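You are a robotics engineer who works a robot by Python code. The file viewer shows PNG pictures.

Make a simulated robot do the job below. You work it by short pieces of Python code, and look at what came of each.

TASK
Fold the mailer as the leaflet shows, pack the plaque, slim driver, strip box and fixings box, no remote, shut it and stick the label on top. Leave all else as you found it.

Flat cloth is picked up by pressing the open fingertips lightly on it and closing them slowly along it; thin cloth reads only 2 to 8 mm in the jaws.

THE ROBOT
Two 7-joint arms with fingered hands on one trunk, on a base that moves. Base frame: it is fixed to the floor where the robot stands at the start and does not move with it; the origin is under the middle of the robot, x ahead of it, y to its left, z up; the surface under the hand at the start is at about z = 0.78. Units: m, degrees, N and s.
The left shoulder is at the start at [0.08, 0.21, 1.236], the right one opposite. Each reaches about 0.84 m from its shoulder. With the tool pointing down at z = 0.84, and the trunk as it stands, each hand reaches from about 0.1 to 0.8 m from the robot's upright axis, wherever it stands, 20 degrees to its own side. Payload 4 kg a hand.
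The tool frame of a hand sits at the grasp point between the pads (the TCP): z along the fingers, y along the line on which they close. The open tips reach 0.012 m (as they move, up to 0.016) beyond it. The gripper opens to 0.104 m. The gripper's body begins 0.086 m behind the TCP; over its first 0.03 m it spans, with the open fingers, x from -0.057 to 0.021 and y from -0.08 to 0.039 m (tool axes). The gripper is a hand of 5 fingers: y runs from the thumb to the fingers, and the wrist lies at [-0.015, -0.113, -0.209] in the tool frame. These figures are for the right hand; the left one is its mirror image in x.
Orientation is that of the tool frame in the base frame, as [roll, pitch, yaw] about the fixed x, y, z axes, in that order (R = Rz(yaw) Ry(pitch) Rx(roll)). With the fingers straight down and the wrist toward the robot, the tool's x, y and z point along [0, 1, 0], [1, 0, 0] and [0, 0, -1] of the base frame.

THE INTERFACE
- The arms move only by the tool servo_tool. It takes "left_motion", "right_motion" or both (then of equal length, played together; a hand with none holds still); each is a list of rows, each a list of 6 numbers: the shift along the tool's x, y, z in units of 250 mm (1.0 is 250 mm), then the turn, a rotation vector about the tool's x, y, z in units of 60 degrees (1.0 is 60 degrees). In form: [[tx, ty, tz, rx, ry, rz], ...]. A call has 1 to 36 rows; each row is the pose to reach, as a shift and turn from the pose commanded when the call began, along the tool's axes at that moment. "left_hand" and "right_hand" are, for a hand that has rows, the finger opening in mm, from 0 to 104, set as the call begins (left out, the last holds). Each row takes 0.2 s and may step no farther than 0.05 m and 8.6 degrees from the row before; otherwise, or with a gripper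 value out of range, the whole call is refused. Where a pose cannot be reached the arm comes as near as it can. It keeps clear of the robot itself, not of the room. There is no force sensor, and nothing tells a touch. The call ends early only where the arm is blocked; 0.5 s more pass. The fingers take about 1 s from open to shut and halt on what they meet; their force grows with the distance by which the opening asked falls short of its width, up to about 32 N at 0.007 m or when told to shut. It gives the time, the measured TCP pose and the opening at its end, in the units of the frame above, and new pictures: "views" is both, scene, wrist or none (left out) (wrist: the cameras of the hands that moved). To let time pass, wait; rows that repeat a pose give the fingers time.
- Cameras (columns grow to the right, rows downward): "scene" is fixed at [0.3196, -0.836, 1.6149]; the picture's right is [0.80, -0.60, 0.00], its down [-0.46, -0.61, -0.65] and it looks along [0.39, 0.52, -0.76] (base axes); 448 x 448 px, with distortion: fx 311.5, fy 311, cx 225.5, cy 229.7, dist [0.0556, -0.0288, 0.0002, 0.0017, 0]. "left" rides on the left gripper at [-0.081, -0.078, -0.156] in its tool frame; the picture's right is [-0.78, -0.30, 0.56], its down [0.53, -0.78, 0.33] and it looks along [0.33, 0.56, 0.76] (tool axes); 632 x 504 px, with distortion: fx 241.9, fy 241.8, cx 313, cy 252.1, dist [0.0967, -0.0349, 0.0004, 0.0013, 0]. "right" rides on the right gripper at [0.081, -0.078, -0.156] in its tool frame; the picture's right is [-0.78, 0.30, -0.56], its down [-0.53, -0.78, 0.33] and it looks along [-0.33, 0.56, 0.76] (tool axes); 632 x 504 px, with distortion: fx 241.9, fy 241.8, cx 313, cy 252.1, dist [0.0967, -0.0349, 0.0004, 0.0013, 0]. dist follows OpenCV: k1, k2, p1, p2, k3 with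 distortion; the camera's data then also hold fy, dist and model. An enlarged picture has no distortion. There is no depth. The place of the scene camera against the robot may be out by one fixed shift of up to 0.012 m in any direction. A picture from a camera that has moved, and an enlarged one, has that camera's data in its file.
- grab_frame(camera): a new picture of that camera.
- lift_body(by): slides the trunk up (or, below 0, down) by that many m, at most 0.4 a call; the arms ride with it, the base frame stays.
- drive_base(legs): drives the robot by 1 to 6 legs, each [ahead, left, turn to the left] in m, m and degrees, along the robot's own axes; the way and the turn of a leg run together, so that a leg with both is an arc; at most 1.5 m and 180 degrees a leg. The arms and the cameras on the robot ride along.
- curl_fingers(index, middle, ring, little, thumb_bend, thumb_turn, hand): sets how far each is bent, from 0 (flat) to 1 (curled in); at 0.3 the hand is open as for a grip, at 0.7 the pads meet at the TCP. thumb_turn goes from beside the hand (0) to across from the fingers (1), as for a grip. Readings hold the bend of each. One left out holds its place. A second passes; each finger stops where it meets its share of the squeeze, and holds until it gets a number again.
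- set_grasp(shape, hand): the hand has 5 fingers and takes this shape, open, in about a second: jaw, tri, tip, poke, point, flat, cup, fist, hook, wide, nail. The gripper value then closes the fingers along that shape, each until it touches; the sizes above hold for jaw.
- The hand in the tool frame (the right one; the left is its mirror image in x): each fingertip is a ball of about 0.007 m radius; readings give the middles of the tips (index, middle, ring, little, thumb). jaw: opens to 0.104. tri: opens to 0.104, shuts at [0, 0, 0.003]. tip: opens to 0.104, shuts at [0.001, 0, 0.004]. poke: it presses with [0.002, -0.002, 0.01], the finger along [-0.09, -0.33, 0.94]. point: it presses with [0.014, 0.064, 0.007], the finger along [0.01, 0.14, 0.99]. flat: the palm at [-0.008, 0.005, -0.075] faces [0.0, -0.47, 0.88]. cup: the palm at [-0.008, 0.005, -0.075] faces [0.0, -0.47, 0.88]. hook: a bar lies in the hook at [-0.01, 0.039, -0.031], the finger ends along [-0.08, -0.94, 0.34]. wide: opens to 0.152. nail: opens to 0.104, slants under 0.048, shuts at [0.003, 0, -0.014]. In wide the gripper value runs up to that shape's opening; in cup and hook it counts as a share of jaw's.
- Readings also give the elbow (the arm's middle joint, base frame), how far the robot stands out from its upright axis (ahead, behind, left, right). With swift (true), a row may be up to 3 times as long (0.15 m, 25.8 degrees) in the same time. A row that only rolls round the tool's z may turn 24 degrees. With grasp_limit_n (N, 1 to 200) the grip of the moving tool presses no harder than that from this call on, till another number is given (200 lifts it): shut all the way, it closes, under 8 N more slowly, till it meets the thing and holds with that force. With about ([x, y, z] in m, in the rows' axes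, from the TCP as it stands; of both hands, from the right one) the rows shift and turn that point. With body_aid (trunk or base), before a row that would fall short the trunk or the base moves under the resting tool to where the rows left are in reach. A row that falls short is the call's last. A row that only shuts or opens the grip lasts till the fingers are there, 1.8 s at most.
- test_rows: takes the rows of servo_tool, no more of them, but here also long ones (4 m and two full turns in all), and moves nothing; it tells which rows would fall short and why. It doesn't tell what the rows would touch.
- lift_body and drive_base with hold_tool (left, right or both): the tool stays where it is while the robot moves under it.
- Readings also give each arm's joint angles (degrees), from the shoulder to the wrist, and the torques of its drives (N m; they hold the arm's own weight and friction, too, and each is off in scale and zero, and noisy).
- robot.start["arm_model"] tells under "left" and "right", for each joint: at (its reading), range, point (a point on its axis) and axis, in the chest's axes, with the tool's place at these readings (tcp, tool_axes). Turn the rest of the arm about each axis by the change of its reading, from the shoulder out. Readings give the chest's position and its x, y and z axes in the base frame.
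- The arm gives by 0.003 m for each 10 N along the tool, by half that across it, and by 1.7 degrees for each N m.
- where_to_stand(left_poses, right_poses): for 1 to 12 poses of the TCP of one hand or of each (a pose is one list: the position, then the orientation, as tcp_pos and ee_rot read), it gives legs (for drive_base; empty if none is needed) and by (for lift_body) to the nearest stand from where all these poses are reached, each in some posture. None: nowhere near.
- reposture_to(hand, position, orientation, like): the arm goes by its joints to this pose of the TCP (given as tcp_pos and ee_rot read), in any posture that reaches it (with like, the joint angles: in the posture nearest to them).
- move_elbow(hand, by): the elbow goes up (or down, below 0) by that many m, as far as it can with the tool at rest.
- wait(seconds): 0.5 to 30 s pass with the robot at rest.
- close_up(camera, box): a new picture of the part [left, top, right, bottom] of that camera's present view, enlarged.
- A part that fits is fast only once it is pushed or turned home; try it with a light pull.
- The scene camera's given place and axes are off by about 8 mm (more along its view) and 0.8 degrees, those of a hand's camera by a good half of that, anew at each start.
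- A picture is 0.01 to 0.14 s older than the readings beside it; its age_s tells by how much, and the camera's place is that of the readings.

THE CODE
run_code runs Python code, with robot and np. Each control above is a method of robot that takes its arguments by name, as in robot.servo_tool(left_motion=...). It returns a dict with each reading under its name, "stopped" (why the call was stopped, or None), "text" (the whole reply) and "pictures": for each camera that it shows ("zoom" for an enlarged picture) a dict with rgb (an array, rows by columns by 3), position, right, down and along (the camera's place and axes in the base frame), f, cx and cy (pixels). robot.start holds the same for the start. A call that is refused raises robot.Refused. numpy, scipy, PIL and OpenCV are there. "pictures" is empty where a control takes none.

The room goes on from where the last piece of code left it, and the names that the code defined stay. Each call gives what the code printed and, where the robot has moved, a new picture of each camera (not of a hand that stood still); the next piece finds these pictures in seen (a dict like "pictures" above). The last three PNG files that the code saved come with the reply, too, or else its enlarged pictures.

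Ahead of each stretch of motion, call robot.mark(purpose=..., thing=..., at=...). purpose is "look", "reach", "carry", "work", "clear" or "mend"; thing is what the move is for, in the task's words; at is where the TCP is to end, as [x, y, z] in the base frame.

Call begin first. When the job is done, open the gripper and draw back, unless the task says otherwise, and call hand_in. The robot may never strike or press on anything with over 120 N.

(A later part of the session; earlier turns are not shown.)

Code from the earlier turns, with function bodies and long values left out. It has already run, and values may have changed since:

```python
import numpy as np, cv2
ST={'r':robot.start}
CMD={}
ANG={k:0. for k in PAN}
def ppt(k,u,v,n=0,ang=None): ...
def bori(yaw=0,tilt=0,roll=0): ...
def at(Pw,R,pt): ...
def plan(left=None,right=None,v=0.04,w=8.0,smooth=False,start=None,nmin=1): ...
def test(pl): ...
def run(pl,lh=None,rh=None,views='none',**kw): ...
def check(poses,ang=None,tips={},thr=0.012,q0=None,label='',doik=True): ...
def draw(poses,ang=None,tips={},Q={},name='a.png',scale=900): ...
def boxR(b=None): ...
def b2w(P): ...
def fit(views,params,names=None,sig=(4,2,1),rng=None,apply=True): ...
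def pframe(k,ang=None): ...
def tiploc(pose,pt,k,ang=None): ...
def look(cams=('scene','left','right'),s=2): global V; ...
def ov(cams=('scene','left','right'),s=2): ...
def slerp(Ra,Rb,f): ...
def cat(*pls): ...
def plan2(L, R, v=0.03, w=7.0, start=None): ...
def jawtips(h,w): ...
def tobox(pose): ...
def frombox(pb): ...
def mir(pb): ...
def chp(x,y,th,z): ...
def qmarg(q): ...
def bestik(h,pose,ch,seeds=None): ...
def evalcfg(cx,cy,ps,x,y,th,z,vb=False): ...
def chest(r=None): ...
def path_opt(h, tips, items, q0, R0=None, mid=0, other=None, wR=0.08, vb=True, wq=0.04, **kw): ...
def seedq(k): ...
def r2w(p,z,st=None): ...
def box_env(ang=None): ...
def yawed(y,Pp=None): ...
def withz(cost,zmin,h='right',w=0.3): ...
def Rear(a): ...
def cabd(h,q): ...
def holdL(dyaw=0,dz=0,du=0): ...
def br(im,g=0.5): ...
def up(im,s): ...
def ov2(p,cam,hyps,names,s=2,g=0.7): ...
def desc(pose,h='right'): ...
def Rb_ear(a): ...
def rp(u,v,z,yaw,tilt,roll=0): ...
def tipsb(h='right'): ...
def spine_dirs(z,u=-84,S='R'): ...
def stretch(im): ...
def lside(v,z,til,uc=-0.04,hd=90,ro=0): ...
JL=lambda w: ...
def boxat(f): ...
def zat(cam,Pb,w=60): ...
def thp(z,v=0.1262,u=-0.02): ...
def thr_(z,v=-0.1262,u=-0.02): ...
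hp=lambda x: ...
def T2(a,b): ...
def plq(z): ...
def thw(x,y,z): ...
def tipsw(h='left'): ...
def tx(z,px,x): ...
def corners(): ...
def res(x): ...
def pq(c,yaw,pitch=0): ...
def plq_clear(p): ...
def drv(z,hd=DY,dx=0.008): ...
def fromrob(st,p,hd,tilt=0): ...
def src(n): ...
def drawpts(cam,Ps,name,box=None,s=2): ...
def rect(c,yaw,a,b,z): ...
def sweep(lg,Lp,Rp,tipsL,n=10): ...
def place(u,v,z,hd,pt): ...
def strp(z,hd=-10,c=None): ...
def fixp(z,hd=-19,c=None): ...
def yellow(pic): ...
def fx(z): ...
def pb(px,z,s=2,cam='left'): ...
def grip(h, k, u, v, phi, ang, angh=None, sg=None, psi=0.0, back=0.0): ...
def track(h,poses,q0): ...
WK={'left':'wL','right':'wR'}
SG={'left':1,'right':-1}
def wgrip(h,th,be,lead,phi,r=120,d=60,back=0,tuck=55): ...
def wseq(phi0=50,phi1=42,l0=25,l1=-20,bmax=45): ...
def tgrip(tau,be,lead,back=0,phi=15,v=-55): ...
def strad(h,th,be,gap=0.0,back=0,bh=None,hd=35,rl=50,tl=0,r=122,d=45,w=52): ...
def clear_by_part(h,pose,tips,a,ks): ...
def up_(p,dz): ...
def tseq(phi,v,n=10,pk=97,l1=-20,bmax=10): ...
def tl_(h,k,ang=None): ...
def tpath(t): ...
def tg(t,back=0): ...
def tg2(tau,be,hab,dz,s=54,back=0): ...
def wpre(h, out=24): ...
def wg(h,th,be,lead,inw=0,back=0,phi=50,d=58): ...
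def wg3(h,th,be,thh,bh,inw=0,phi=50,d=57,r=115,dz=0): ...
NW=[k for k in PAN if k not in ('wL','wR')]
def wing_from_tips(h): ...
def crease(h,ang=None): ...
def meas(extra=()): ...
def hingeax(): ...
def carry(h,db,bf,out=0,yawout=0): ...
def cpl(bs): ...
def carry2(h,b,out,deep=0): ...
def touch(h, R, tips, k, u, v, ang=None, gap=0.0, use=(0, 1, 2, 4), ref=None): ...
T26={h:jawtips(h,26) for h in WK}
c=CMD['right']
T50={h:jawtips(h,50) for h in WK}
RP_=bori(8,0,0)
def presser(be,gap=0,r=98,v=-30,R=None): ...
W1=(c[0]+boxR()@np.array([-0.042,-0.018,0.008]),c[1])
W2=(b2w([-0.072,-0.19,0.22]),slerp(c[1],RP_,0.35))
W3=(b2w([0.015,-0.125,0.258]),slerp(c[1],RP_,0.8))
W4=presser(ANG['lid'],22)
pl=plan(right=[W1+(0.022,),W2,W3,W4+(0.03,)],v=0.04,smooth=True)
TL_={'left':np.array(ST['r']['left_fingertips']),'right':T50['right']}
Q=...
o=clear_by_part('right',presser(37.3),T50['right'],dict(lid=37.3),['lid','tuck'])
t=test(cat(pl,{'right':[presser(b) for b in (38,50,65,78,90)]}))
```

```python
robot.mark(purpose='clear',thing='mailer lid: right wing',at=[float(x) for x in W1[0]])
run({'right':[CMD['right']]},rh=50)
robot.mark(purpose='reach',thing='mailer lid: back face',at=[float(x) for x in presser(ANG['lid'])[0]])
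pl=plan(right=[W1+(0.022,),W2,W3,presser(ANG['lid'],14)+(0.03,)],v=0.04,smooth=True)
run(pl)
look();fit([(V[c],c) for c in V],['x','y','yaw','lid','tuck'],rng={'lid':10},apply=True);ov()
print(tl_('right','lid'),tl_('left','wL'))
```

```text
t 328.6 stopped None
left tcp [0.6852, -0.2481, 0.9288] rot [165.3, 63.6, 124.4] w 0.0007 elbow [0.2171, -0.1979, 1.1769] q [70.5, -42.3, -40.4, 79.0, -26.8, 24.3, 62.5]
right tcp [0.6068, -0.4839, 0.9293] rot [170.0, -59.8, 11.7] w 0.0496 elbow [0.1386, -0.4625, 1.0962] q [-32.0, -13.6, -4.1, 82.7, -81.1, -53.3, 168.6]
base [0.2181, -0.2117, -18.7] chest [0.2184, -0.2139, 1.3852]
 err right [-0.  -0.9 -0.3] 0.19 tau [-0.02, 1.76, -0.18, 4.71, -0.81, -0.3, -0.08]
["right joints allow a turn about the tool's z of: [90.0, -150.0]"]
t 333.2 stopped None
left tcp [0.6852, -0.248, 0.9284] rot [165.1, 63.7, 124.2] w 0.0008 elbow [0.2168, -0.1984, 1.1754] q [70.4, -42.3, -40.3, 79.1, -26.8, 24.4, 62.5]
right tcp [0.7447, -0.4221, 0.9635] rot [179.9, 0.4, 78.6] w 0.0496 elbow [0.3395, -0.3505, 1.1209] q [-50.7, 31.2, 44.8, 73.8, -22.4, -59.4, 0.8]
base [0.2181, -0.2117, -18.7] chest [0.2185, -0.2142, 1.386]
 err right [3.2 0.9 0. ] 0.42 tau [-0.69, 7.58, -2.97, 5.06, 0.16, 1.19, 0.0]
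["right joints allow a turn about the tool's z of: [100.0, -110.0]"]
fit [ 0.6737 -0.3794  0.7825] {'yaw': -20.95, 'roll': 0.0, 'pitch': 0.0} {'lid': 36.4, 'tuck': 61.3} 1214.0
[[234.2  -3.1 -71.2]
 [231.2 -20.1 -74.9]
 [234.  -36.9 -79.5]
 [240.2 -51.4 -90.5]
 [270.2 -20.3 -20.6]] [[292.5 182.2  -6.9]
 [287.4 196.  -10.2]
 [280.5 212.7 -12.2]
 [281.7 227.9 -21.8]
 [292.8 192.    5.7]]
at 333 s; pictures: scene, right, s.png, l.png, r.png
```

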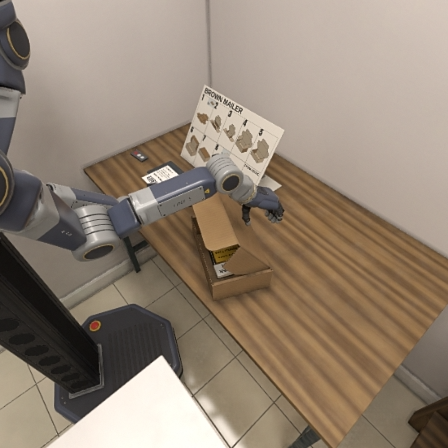

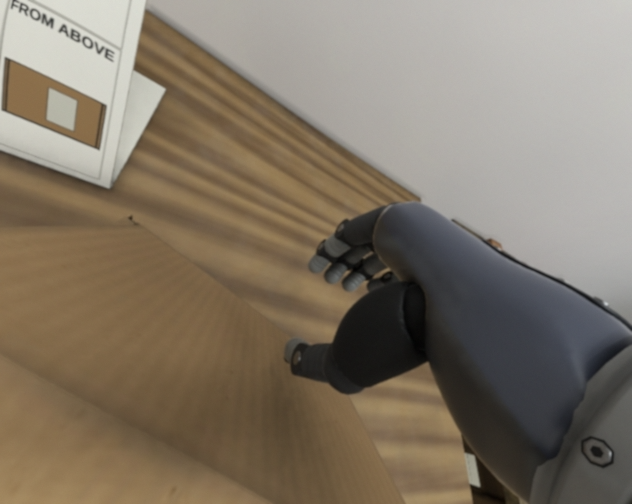

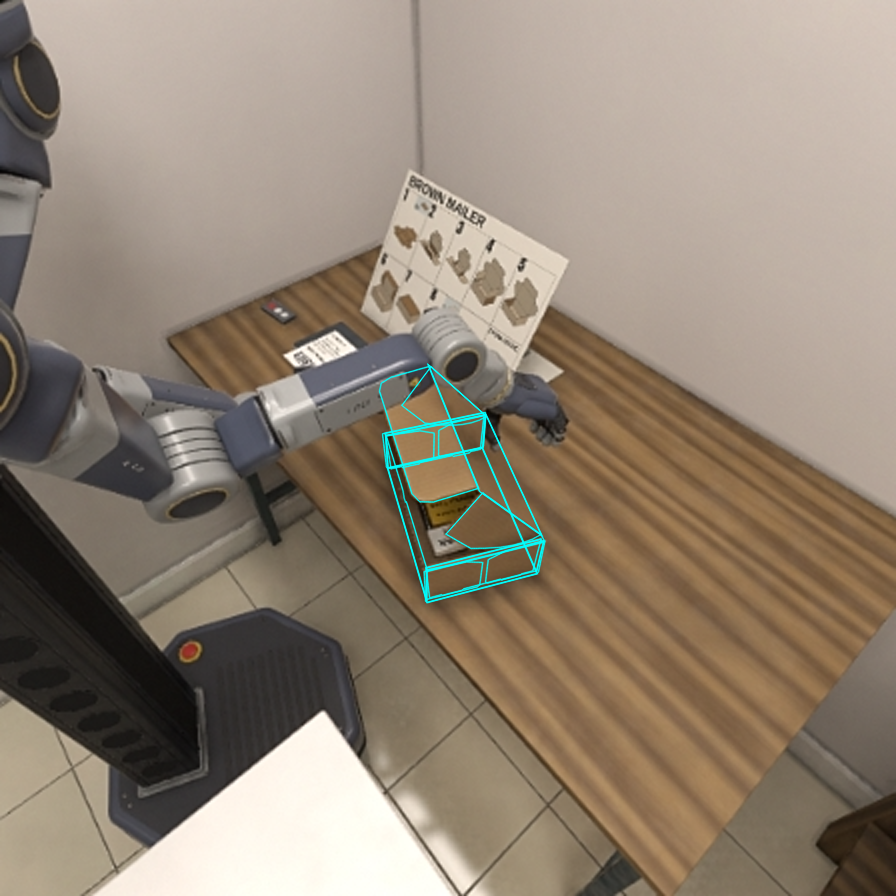

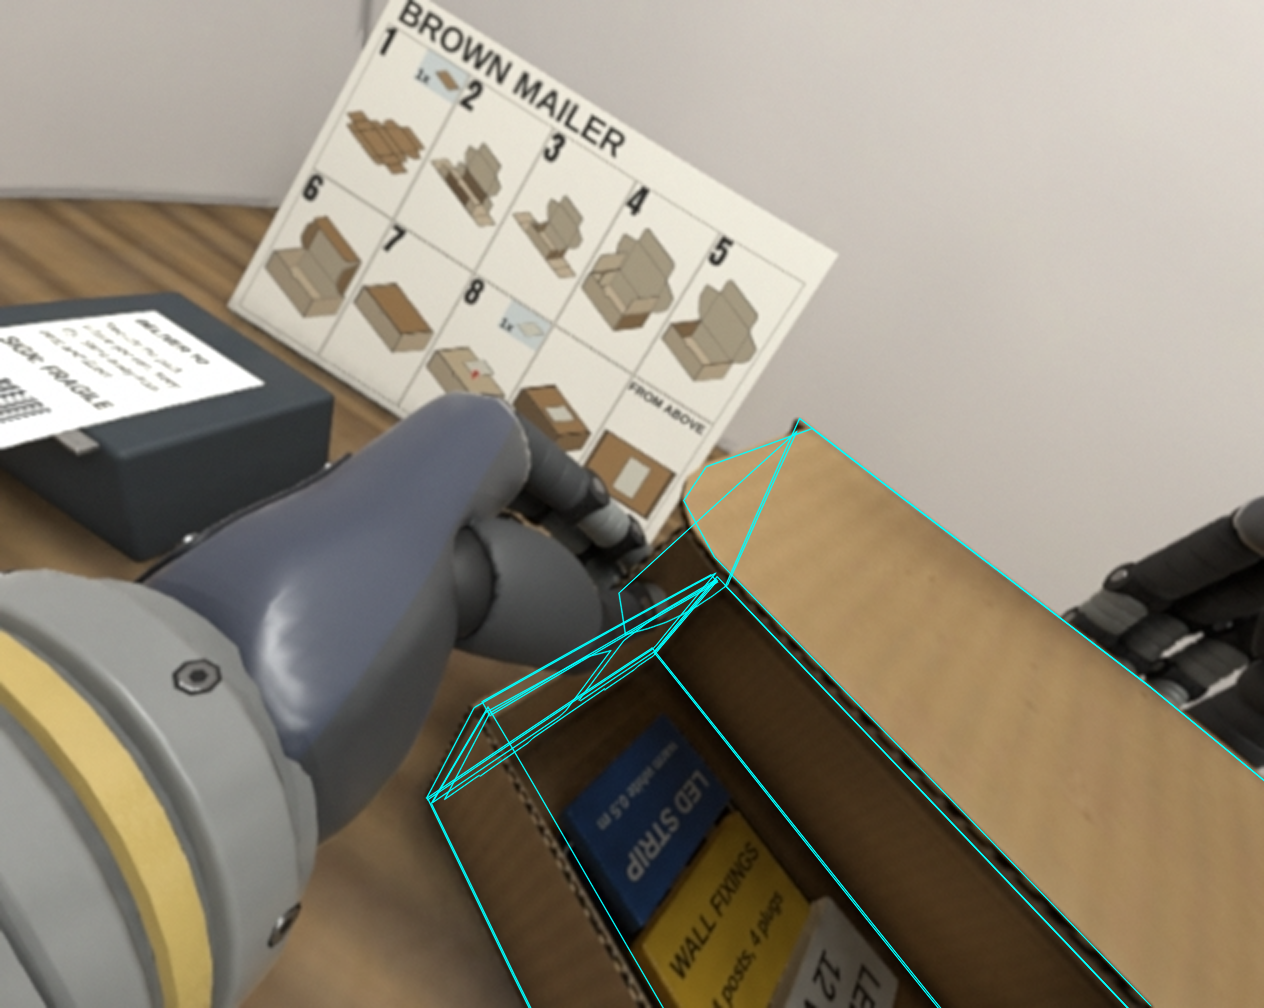

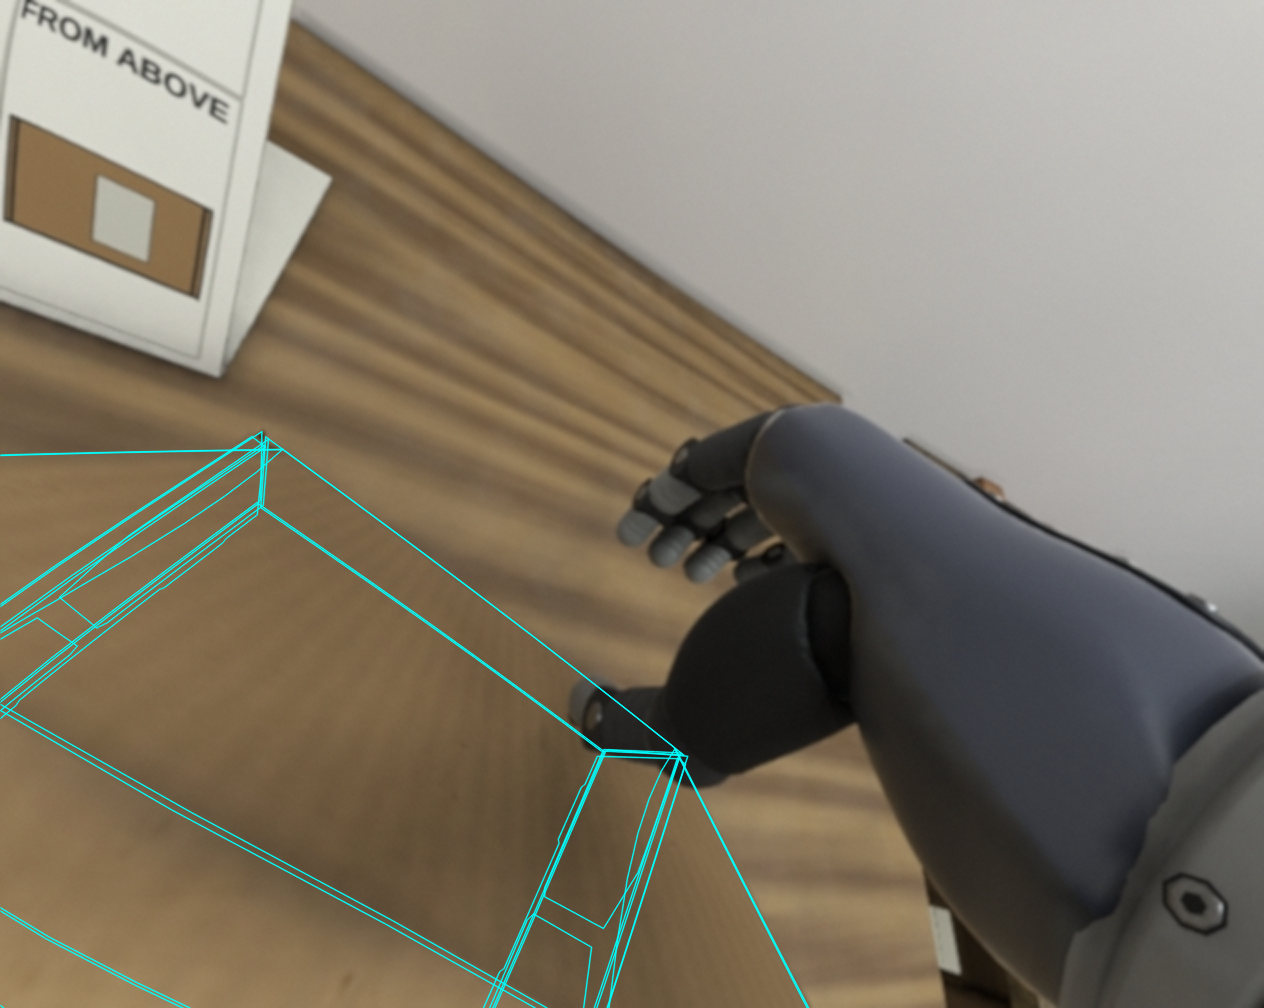

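```python
ANG['F']=89
RP_=CMD['right'][1]
RQ_=bori(-22,47,0)
def pusher(be,tau,s=58,gap=0,v=20,R=None): return touch('left',RQ_ if R is None else R,T50['left'],'tuck',345+s,v,dict(lid=be,tuck=tau),gap,use=(1,0,2))
c=CMD['left']
W1=(c[0]+boxR()@np.array([-0.042,0.016,0.008]),c[1])
W2=(b2w([-0.12,0.14,0.205]),slerp(c[1],RQ_,0.45))
W3=(pusher(37,62,gap=28)[0]+boxR()@np.array([-0.012,0.03,0]),slerp(c[1],RQ_,0.9))
W4=pusher(37,62,gap=8)
pl=plan(left=[W1+(0.022,),W2,W3,W4+(0.025,)],v=0.04,smooth=True)
print(len(pl['left']))
Q={};Rhold=presser(37,r=98,v=-25)
for i,p_ in enumerate(pl['left']):
    Q=check({'left':p_,'right':Rhold},None,T50,0.018,Q,str(i))
BT=[(37,62,58),(42,78,58),(49,93,58),(56,104,57),(60,107,55),(64,107,52),(69,107,48)]
for b,t_,s_ in BT:
    Q=check({'left':pusher(b,t_,s_),'right':presser(b,v=-25)},dict(lid=b,tuck=t_),T50,0.012,Q,'%d %d'%(b,t_))
    print('    ',[tiploc(pusher(b,t_,s_),x,'tuck',dict(lid=b,tuck=t_)).tolist() for x in T50['left'][:3]],(ppt('tuck',425,0,0,{**ANG,'lid':b,'tuck':t_})))
draw({'left':pusher(b,t_,s_),'right':presser(b,v=-25)},dict(lid=b,tuck=t_),T50,Q,'a.png')
t=test({'left':pl['left']+[pusher(*x) for x in BT],'right':[Rhold]*len(pl['left'])+[presser(x[0],v=-25) for x in BT]})
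```

```text
14
0 l q[64, -42, -35, 82, -27, 25, 65] el[0.2, -0.19, 1.18]; l.th1-wL 17; r q[-52, 28, 45, 76, -21, -59, 1] el[0.33, -0.35, 1.12]; r.th1-lid -2; LR arm-arm 52
1 l q[60, -43, -32, 85, -26, 25, 67] el[0.19, -0.18, 1.18]; r q[-52, 28, 45, 76, -21, -59, 1] el[0.33, -0.35, 1.12]; r.th1-lid -2; LR arm-arm 64
2 l q[55, -43, -28, 86, -29, 27, 67] el[0.18, -0.16, 1.18]; r q[-52, 28, 45, 76, -21, -59, 1] el[0.33, -0.35, 1.12]; r.th1-lid -2; LR arm-arm 79
3 l q[49, -43, -25, 89, -31, 29, 66] el[0.17, -0.15, 1.18]; r q[-52, 28, 45, 76, -21, -59, 1] el[0.33, -0.35, 1.12]; r.th1-lid -2; LR arm-arm 95
4 l q[44, -43, -21, 91, -34, 30, 65] el[0.16, -0.13, 1.18]; r q[-52, 28, 45, 76, -21, -59, 1] el[0.33, -0.35, 1.12]; r.th1-lid -2; LR cam-arm 105
5 l q[39, -43, -18, 94, -38, 32, 64] el[0.15, -0.11, 1.18]; r q[-52, 28, 45, 76, -21, -59, 1] el[0.33, -0.35, 1.12]; r.th1-lid -2; LR cam-arm 103
6 l q[35, -44, -15, 97, -41, 33, 63] el[0.15, -0.1, 1.18]; r q[-52, 28, 45, 76, -21, -59, 1] el[0.33, -0.35, 1.12]; r.th1-lid -2; LR cam-arm 100
7 l q[31, -44, -13, 98, -44, 34, 61] el[0.14, -0.08, 1.18]; r q[-52, 28, 45, 76, -21, -59, 1] el[0.33, -0.35, 1.12]; r.th1-lid -2; LR cam-arm 97
8 l q[29, -44, -13, 100, -48, 34, 58] el[0.14, -0.07, 1.18]; r q[-52, 28, 45, 76, -21, -59, 1] el[0.33, -0.35, 1.12]; r.th1-lid -2; LR cam-arm 87
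9 l q[27, -44, -15, 102, -51, 34, 55] el[0.14, -0.07, 1.18]; r q[-52, 28, 45, 76, -21, -59, 1] el[0.33, -0.35, 1.12]; r.th1-lid -2; LR cam-arm 72
10 l q[26, -43, -18, 103, -55, 32, 51] el[0.14, -0.06, 1.18]; r q[-52, 28, 45, 76, -21, -59, 1] el[0.33, -0.35, 1.12]; r.th1-lid -2; LR cam-arm 58
11 l q[23, -42, -20, 103, -60, 29, 49] el[0.15, -0.05, 1.17]; r q[-52, 28, 45, 76, -21, -59, 1] el[0.33, -0.35, 1.12]; r.th1-lid -2; LR cam-arm 46
12 l q[22, -39, -23, 103, -64, 26, 47] el[0.16, -0.05, 1.17]; r q[-52, 28, 45, 76, -21, -59, 1] el[0.33, -0.35, 1.12]; r.th1-lid -2; LR cam-arm 40
13 l q[23, -36, -27, 99, -66, 25, 44] el[0.17, -0.05, 1.15]; l.mid2-tuck 6; r q[-52, 28, 45, 76, -21, -59, 1] el[0.33, -0.35, 1.12]; r.th1-lid -2; LR cam-arm 40
37 62 l q[24, -35, -27, 97, -65, 26, 43] el[0.17, -0.05, 1.15]; l.mid2-tuck -0; r q[-52, 28, 45, 76, -21, -59, 1] el[0.33, -0.35, 1.12]; r.th1-lid -1; LR cam-arm 45
     [[409.6, 4.4, -8.1], [403.0, 20.0, -6.8], [398.5, 36.1, -9.7]] [-0.0911  0.      0.2135]
42 78 l q[29, -35, -27, 90, -61, 32, 37] el[0.17, -0.06, 1.15]; l.mid2-tuck -0; r q[-53, 27, 46, 76, -20, -59, 2] el[0.32, -0.36, 1.11]; r.th1-lid -1; LR cam-arm 64
     [[408.7, 4.4, -10.3], [403.0, 20.0, -6.8], [397.7, 36.1, -7.8]] [-0.0933  0.      0.1766]
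49 93 l q[33, -33, -27, 83, -58, 37, 32] el[0.18, -0.08, 1.15]; l.ring2-tuck -0; r q[-55, 25, 46, 77, -20, -58, 4] el[0.31, -0.36, 1.11]; r.th1-lid -1; LR mid1-th0 83
     [[407.0, 4.4, -13.2], [403.0, 20.0, -7.8], [397.7, 36.1, -6.8]] [-0.0882  0.      0.1389]
56 104 l q[36, -31, -28, 76, -56, 41, 28] el[0.19, -0.08, 1.14]; l.ring2-tuck -0; r q[-56, 23, 46, 78, -20, -57, 5] el[0.3, -0.36, 1.1]; r.th1-lid -1; LR mid1-th1 81
     [[404.1, 4.4, -15.8], [402.0, 20.0, -9.4], [397.3, 36.1, -6.8]] [-0.0794  0.      0.1103]
60 107 l q[37, -30, -28, 73, -55, 42, 26] el[0.2, -0.08, 1.14]; l.ring2-tuck -0; r q[-57, 22, 46, 78, -19, -56, 6] el[0.29, -0.37, 1.1]; r.th1-lid -1; LR mid1-th1 79
     [[401.3, 4.4, -16.5], [400.0, 20.0, -9.9], [395.7, 36.1, -6.8]] [-0.0765  0.      0.0975]
64 107 l q[38, -29, -29, 70, -55, 44, 25] el[0.2, -0.09, 1.13]; l.ring2-tuck -0; r q[-58, 21, 46, 77, -19, -55, 7] el[0.29, -0.37, 1.1]; r.th1-lid -0; LR mid1-th1 78
     [[397.8, 4.4, -16.8], [397.0, 20.0, -10.2], [392.9, 36.1, -6.8]] [-0.0768  0.      0.0859]
69 107 l q[40, -28, -29, 67, -54, 45, 23] el[0.21, -0.09, 1.13]; l.mid2-F 10; l.ring2-tuck -0; r q[-58, 20, 46, 77, -19, -54, 8] el[0.28, -0.37, 1.1]; r.th1-lid -0; LR mid1-th1 77
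     [[393.3, 4.4, -17.3], [393.0, 20.0, -10.6], [389.2, 36.1, -6.8]] [-0.076   0.      0.0716]
every row is in reach
left fingertips at the last pose, as now bent (base frame): [[0.58, -0.329, 0.868], [0.589, -0.317, 0.869], [0.597, -0.301, 0.868], [0.603, -0.286, 0.878], [0.575, -0.318, 0.858]]
right fingertips at the last pose, as now bent (base frame): [[0.731, -0.409, 0.91], [0.727, -0.426, 0.91], [0.724, -0.442, 0.914], [0.724, -0.458, 0.927], [0.666, -0.402, 0.911]]
at 333 s; pictures: scene, a.png
```

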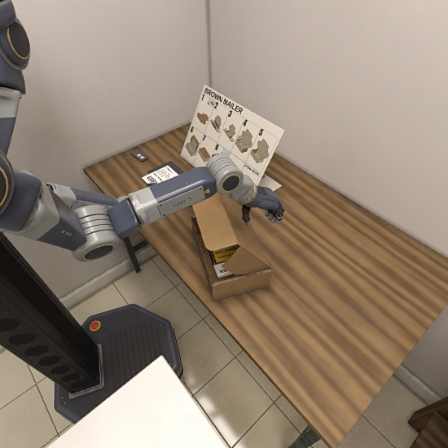

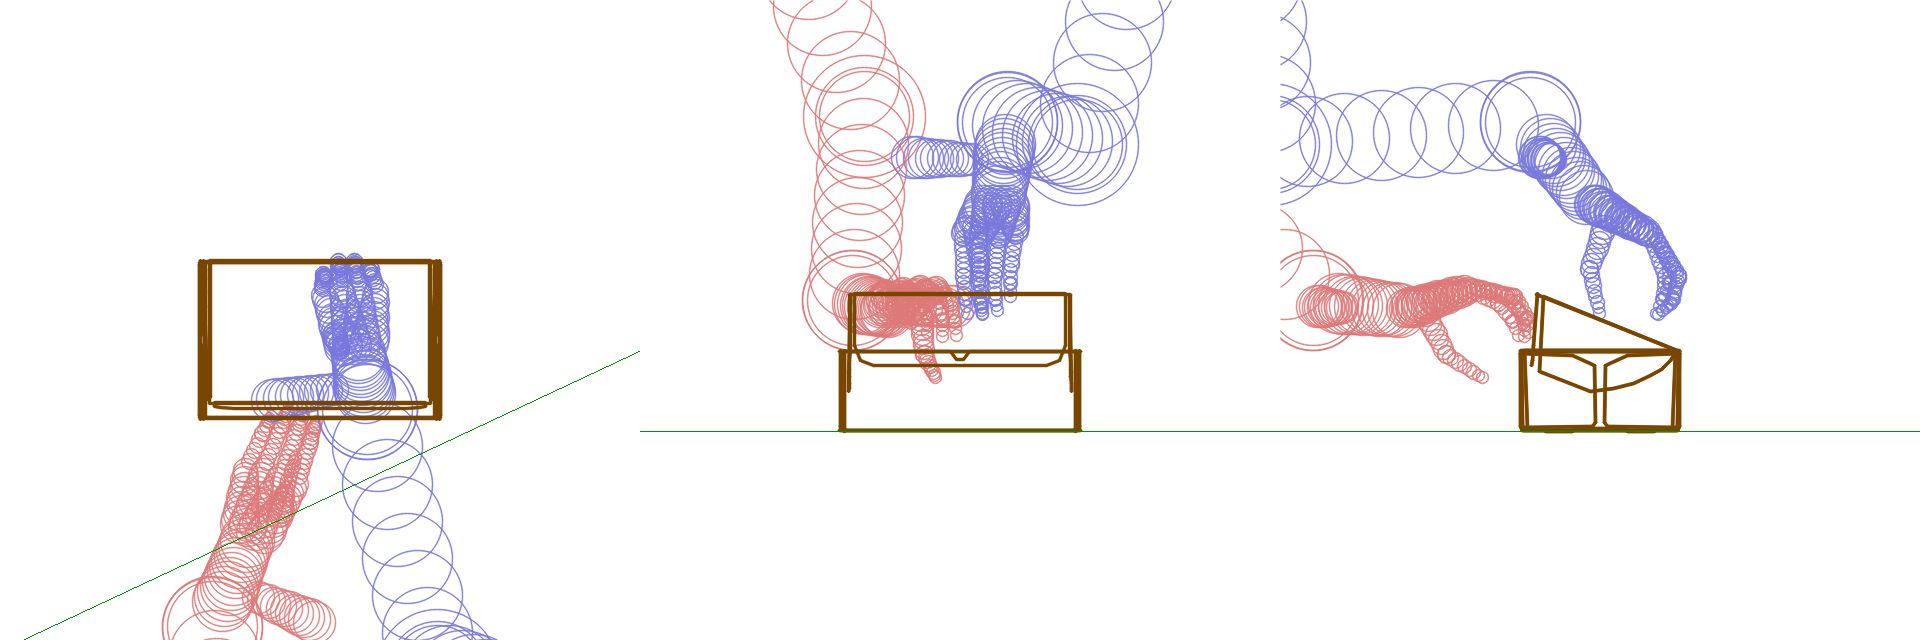

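```python
RQ_=bori(-18,47,0)
Rhold=presser(37,r=100,v=-20)
W2=(b2w([-0.12,0.14,0.205]),slerp(c[1],RQ_,0.45))
W3=(pusher(37,62,gap=28)[0]+boxR()@np.array([-0.012,0.03,0]),slerp(c[1],RQ_,0.9))
W4=pusher(37,62,gap=8)
pl=plan(left=[W1+(0.022,),W2,W3,W4+(0.025,)],v=0.04,smooth=True)
t=test({'left':pl['left']+[pusher(*x) for x in BT],'right':[Rhold]*len(pl['left'])+[presser(x[0],r=100,v=-20) for x in BT]})
if t['text'].startswith('every'):
    robot.mark(purpose='reach',thing='mailer lid: back face',at=[float(x) for x in Rhold[0]])
    run(plan(right=[Rhold],v=0.008));print(tl_('right','lid')[4])
    robot.mark(purpose='clear',thing='mailer lid: left wing',at=[float(x) for x in W1[0]])
    run({'left':[CMD['left']]},lh=50,grasp_limit_n=200)
    robot.mark(purpose='reach',thing='mailer lid: tuck flap',at=[float(x) for x in pusher(37,62)[0]])
    run(pl)
    look();fit([(V[c],c) for c in V],['x','y','yaw','lid','tuck'],rng={'lid':10},apply=True);ov()
    print(tl_('right','lid'),tl_('left','tuck'))
```

```text
every row is in reach
left fingertips at the last pose, as now bent (base frame): [[0.581, -0.331, 0.868], [0.589, -0.318, 0.868], [0.596, -0.302, 0.868], [0.601, -0.287, 0.878], [0.576, -0.321, 0.858]]
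right fingertips at the last pose, as now bent (base frame): [[0.731, -0.404, 0.911], [0.727, -0.42, 0.911], [0.724, -0.436, 0.915], [0.724, -0.452, 0.927], [0.666, -0.397, 0.912]]
t 333.9 stopped None
left tcp [0.6857, -0.2493, 0.9287] rot [165.2, 63.6, 124.3] w 0.0008 elbow [0.2168, -0.1984, 1.1754] q [70.4, -42.3, -40.3, 79.1, -26.8, 24.4, 62.5]
right tcp [0.7343, -0.4161, 0.9576] rot [179.6, 0.3, 78.5] w 0.049 elbow [0.3289, -0.3506, 1.1138] q [-52.8, 28.7, 44.9, 75.5, -21.9, -59.0, 2.6]
base [0.2181, -0.2117, -18.7] chest [0.2185, -0.2142, 1.3861]
 err right [3.5 0.7 0.5] 0.5 tau [0.12, 7.13, -3.0, 4.01, 0.12, 0.59, -0.06]
["right joints allow a turn about the tool's z of: [100.0, -110.0]"]
[272.5 -19.3  -9.5]
t 335.5 stopped None
left tcp [0.686, -0.2494, 0.9284] rot [165.4, 63.6, 124.4] w 0.0489 elbow [0.214, -0.1962, 1.1725] q [70.2, -42.2, -40.2, 79.1, -26.8, 24.3, 62.6]
right tcp [0.7347, -0.4163, 0.9573] rot [179.9, 0.3, 78.5] w 0.0496 elbow [0.3247, -0.3511, 1.1185] q [-52.6, 28.8, 44.9, 75.5, -21.8, -59.1, 2.5]
base [0.2181, -0.2117, -18.7] chest [0.2197, -0.2149, 1.385]
 err left [ 1.4 -2.   0.2] 0.28 tau [-0.56, -5.96, -1.39, 4.14, -0.08, 0.94, -0.07]
["left joints allow a turn about the tool's z of: [0.0, -50.0]"]
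t 339.5 stopped None
left tcp [0.5903, -0.3275, 0.994] rot [133.0, 0.2, 51.1] w 0.0492 elbow [0.2024, -0.2564, 1.2466] q [74.5, -58.8, -26.5, 98.3, -102.5, 62.6, 44.1]
right tcp [0.7336, -0.4167, 0.9572] rot [179.8, 0.3, 78.4] w 0.0499 elbow [0.3247, -0.3511, 1.1185] q [-52.7, 28.7, 44.9, 75.4, -21.8, -58.9, 2.6]
base [0.2181, -0.2117, -18.7] chest [0.2196, -0.2151, 1.3855]
 err left [2.3 0.7 1. ] 0.21 tau [-0.72, -7.91, -1.47, 3.22, 1.3, 0.73, 0.09]
["left joints allow a turn about the tool's z of: [0.0, -20.0]"]
fit [ 0.6734 -0.378   0.7825] {'yaw': -20.72, 'roll': 0.0, 'pitch': 0.0} {'lid': 36.6, 'tuck': 59.2} 1346.7
[[235.7  -3.7 -58.4]
 [232.7 -20.8 -61.9]
 [235.4 -37.6 -66.4]
 [241.7 -52.2 -77.3]
 [273.4 -20.4  -8.4]] [[407.    3.9 -12.1]
 [402.4  21.5 -11. ]
 [399.4  36.6 -14.3]
 [399.9  54.3 -24.4]
 [451.9  25.   31.2]]
at 340 s; pictures: scene, right, left, s.png, l.png, r.png
```

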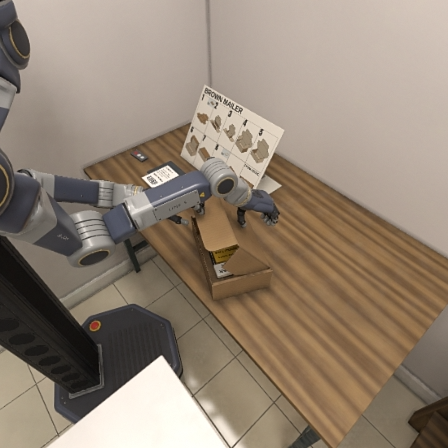

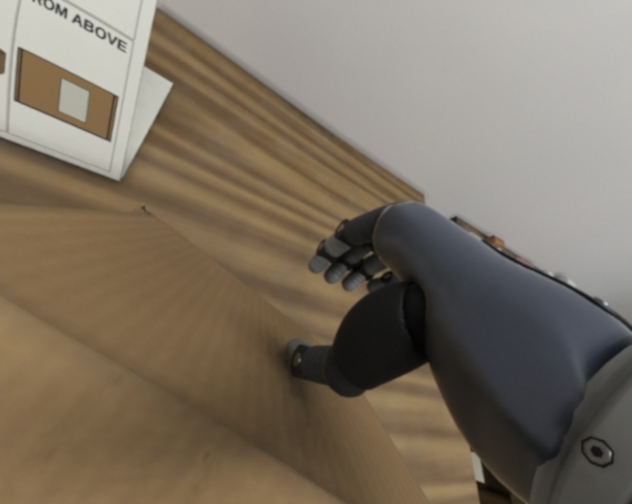

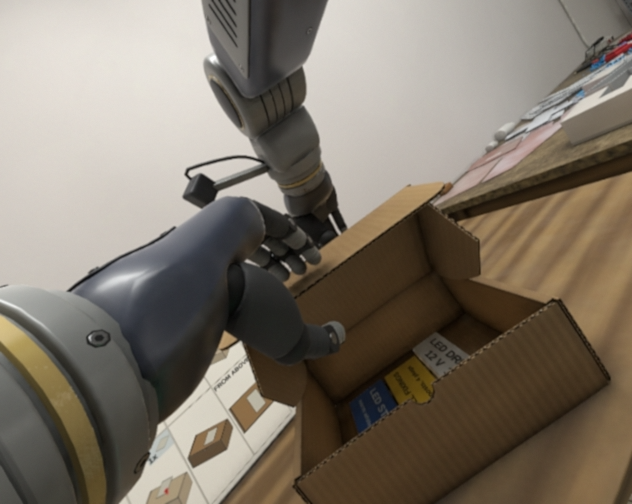

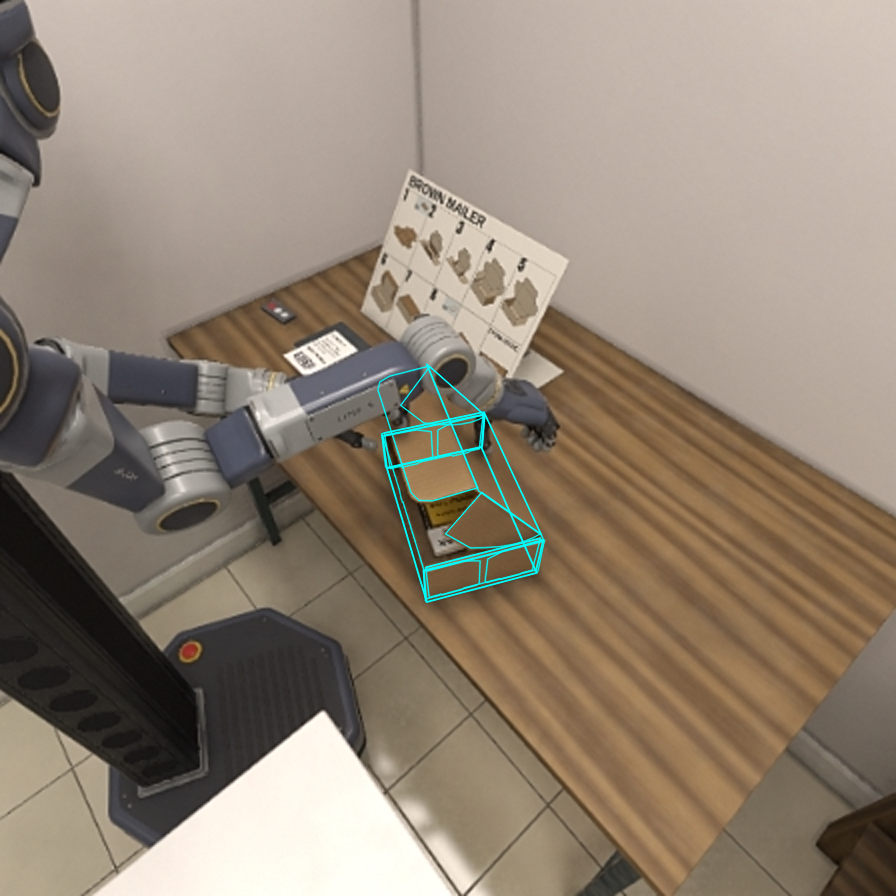

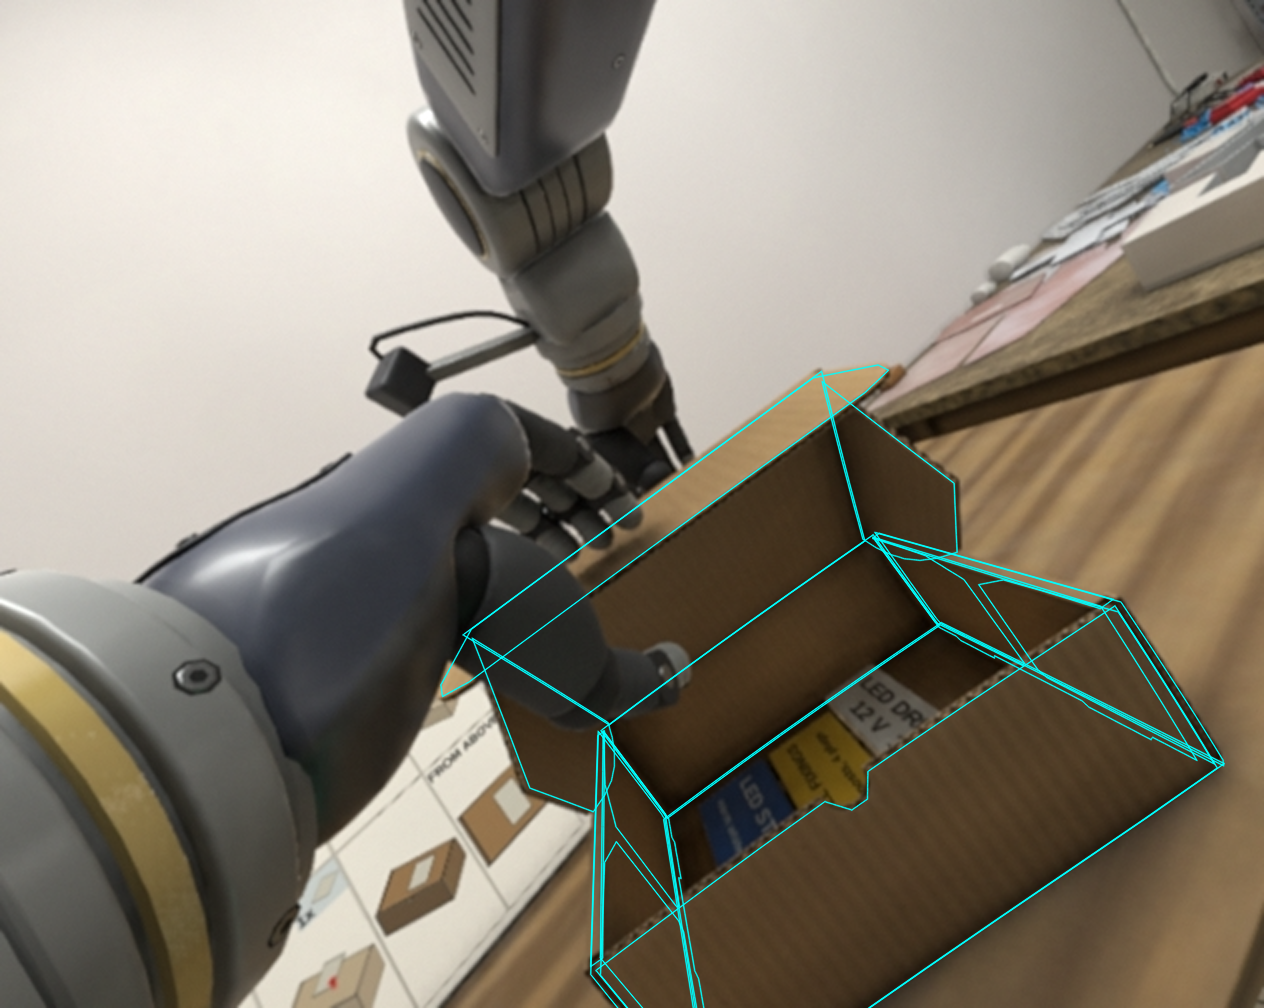

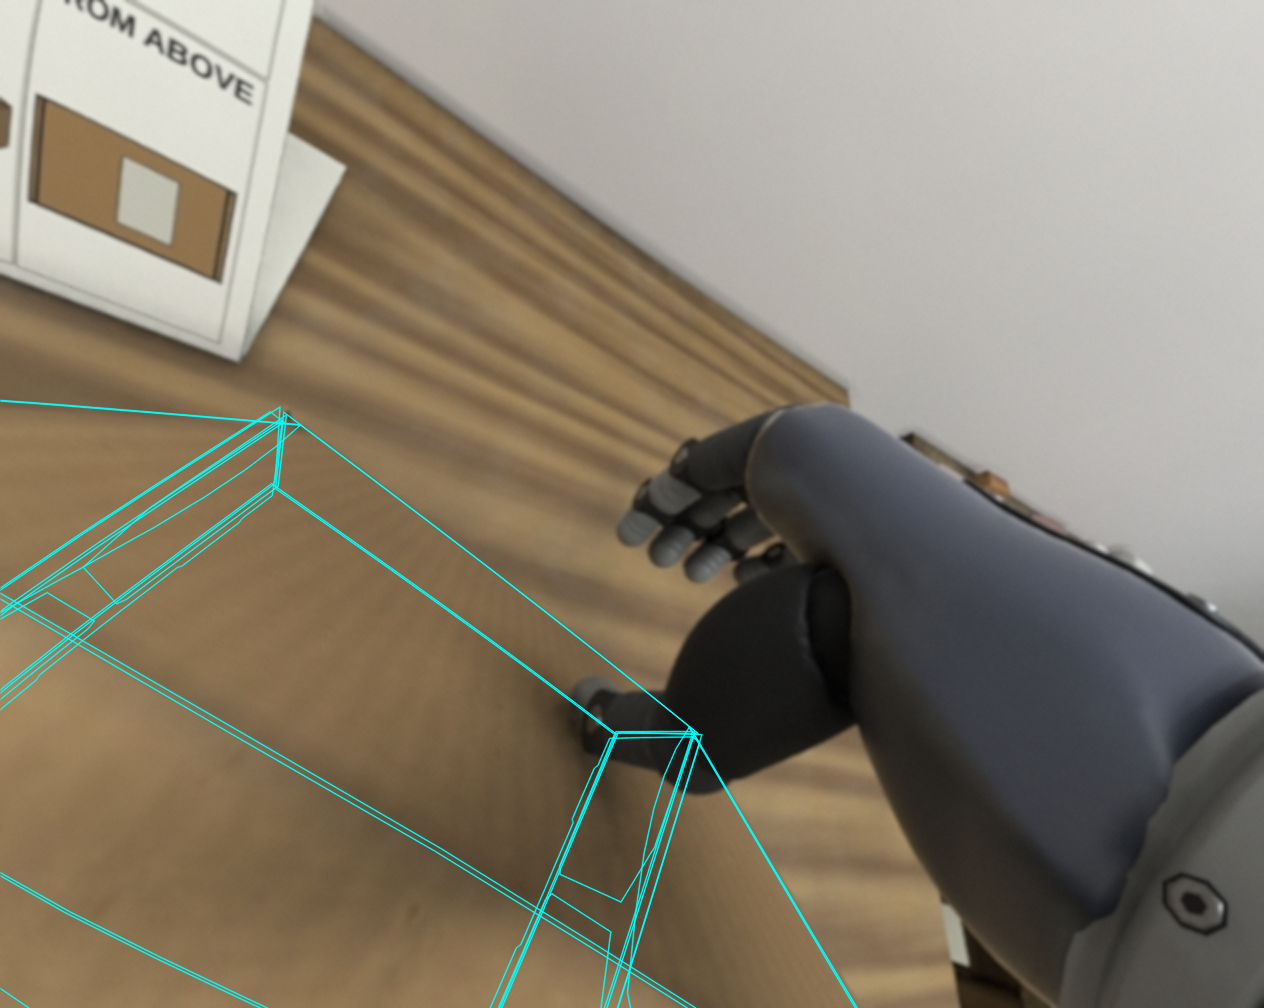

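```python
def both(seq,v=0.014):
    return plan2([pusher(b,t_,s_,gap=g) for b,t_,s_,g in seq],[presser(b,gap=gr,r=100,v=-20) for (b,t_,s_,g),gr in zip(seq,[-2.0]*len(seq))],v=v,w=6)
pl=both([(37.5,64,58,-1),(42,78,58,-2),(49,93,58,-3),(55,102,57,-3)])
t=test(pl)
robot.mark(purpose='work',thing='mailer lid: tuck flap into the box',at=[float(x) for x in pusher(69,107,48)[0]])
run(pl)
ANG.update(lid=55,tuck=101)
look();fit([(V[c],c) for c in V],['x','y','yaw','lid','tuck'],rng={'lid':8,'tuck':12,'x':10},apply=True);ov()
print(tl_('right','lid'),tl_('left','tuck'),ppt('tuck',425,0,0))
```

```text
every row is in reach
left fingertips at the last pose, as now bent (base frame): [[0.599, -0.344, 0.92], [0.61, -0.331, 0.92], [0.618, -0.317, 0.923], [0.622, -0.3, 0.933], [0.568, -0.311, 0.873]]
right fingertips at the last pose, as now bent (base frame): [[0.742, -0.407, 0.93], [0.738, -0.423, 0.93], [0.735, -0.439, 0.934], [0.735, -0.455, 0.946], [0.677, -0.4, 0.932]]
t 341.4 stopped None
left tcp [0.5827, -0.323, 0.8997] rot [132.9, -0.1, 51.3] w 0.0504 elbow [0.2352, -0.2357, 1.1918] q [78.2, -46.8, -23.1, 75.9, -95.1, 66.7, 31.7]
right tcp [0.7109, -0.4068, 0.9345] rot [179.8, 0.3, 78.5] w 0.0509 elbow [0.2986, -0.3619, 1.1029] q [-56.9, 22.9, 45.2, 77.4, -20.6, -56.8, 7.0]
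base [0.218, -0.2117, -18.6] chest [0.2184, -0.2127, 1.3864]
 err left [0.4 2.  0.5] 0.29 tau [-0.39, -7.98, -1.59, 2.49, 0.66, 0.52, 0.07]
 err right [ 3.3 -0.2 -0.2] 0.36 tau [-0.76, 5.68, -2.49, 4.83, 0.06, 0.61, -0.03]
["left joints allow a turn about the tool's z of: [140.0, -50.0]", "right joints allow a turn about the tool's z of: [110.0, -120.0]"]
fit [ 0.6783 -0.3806  0.7825] {'yaw': -23.52, 'roll': 0.0, 'pitch': 0.0} {'lid': 60.7, 'tuck': 113.0} 975.5
[[221.4   1.7 -43.4]
 [216.5 -15.2 -45.8]
 [216.5 -31.8 -51.5]
 [217.1 -46.1 -64.3]
 [275.3 -17.7 -12.5]] [[383.9   1.9 -25.2]
 [384.   19.7 -21.3]
 [381.2  36.2 -20.9]
 [370.4  52.4 -23.4]
 [435.8  20.9 -60.9]] [-0.0684  0.      0.094 ]
at 341 s; pictures: scene, right, left, s.png, l.png, r.png
```

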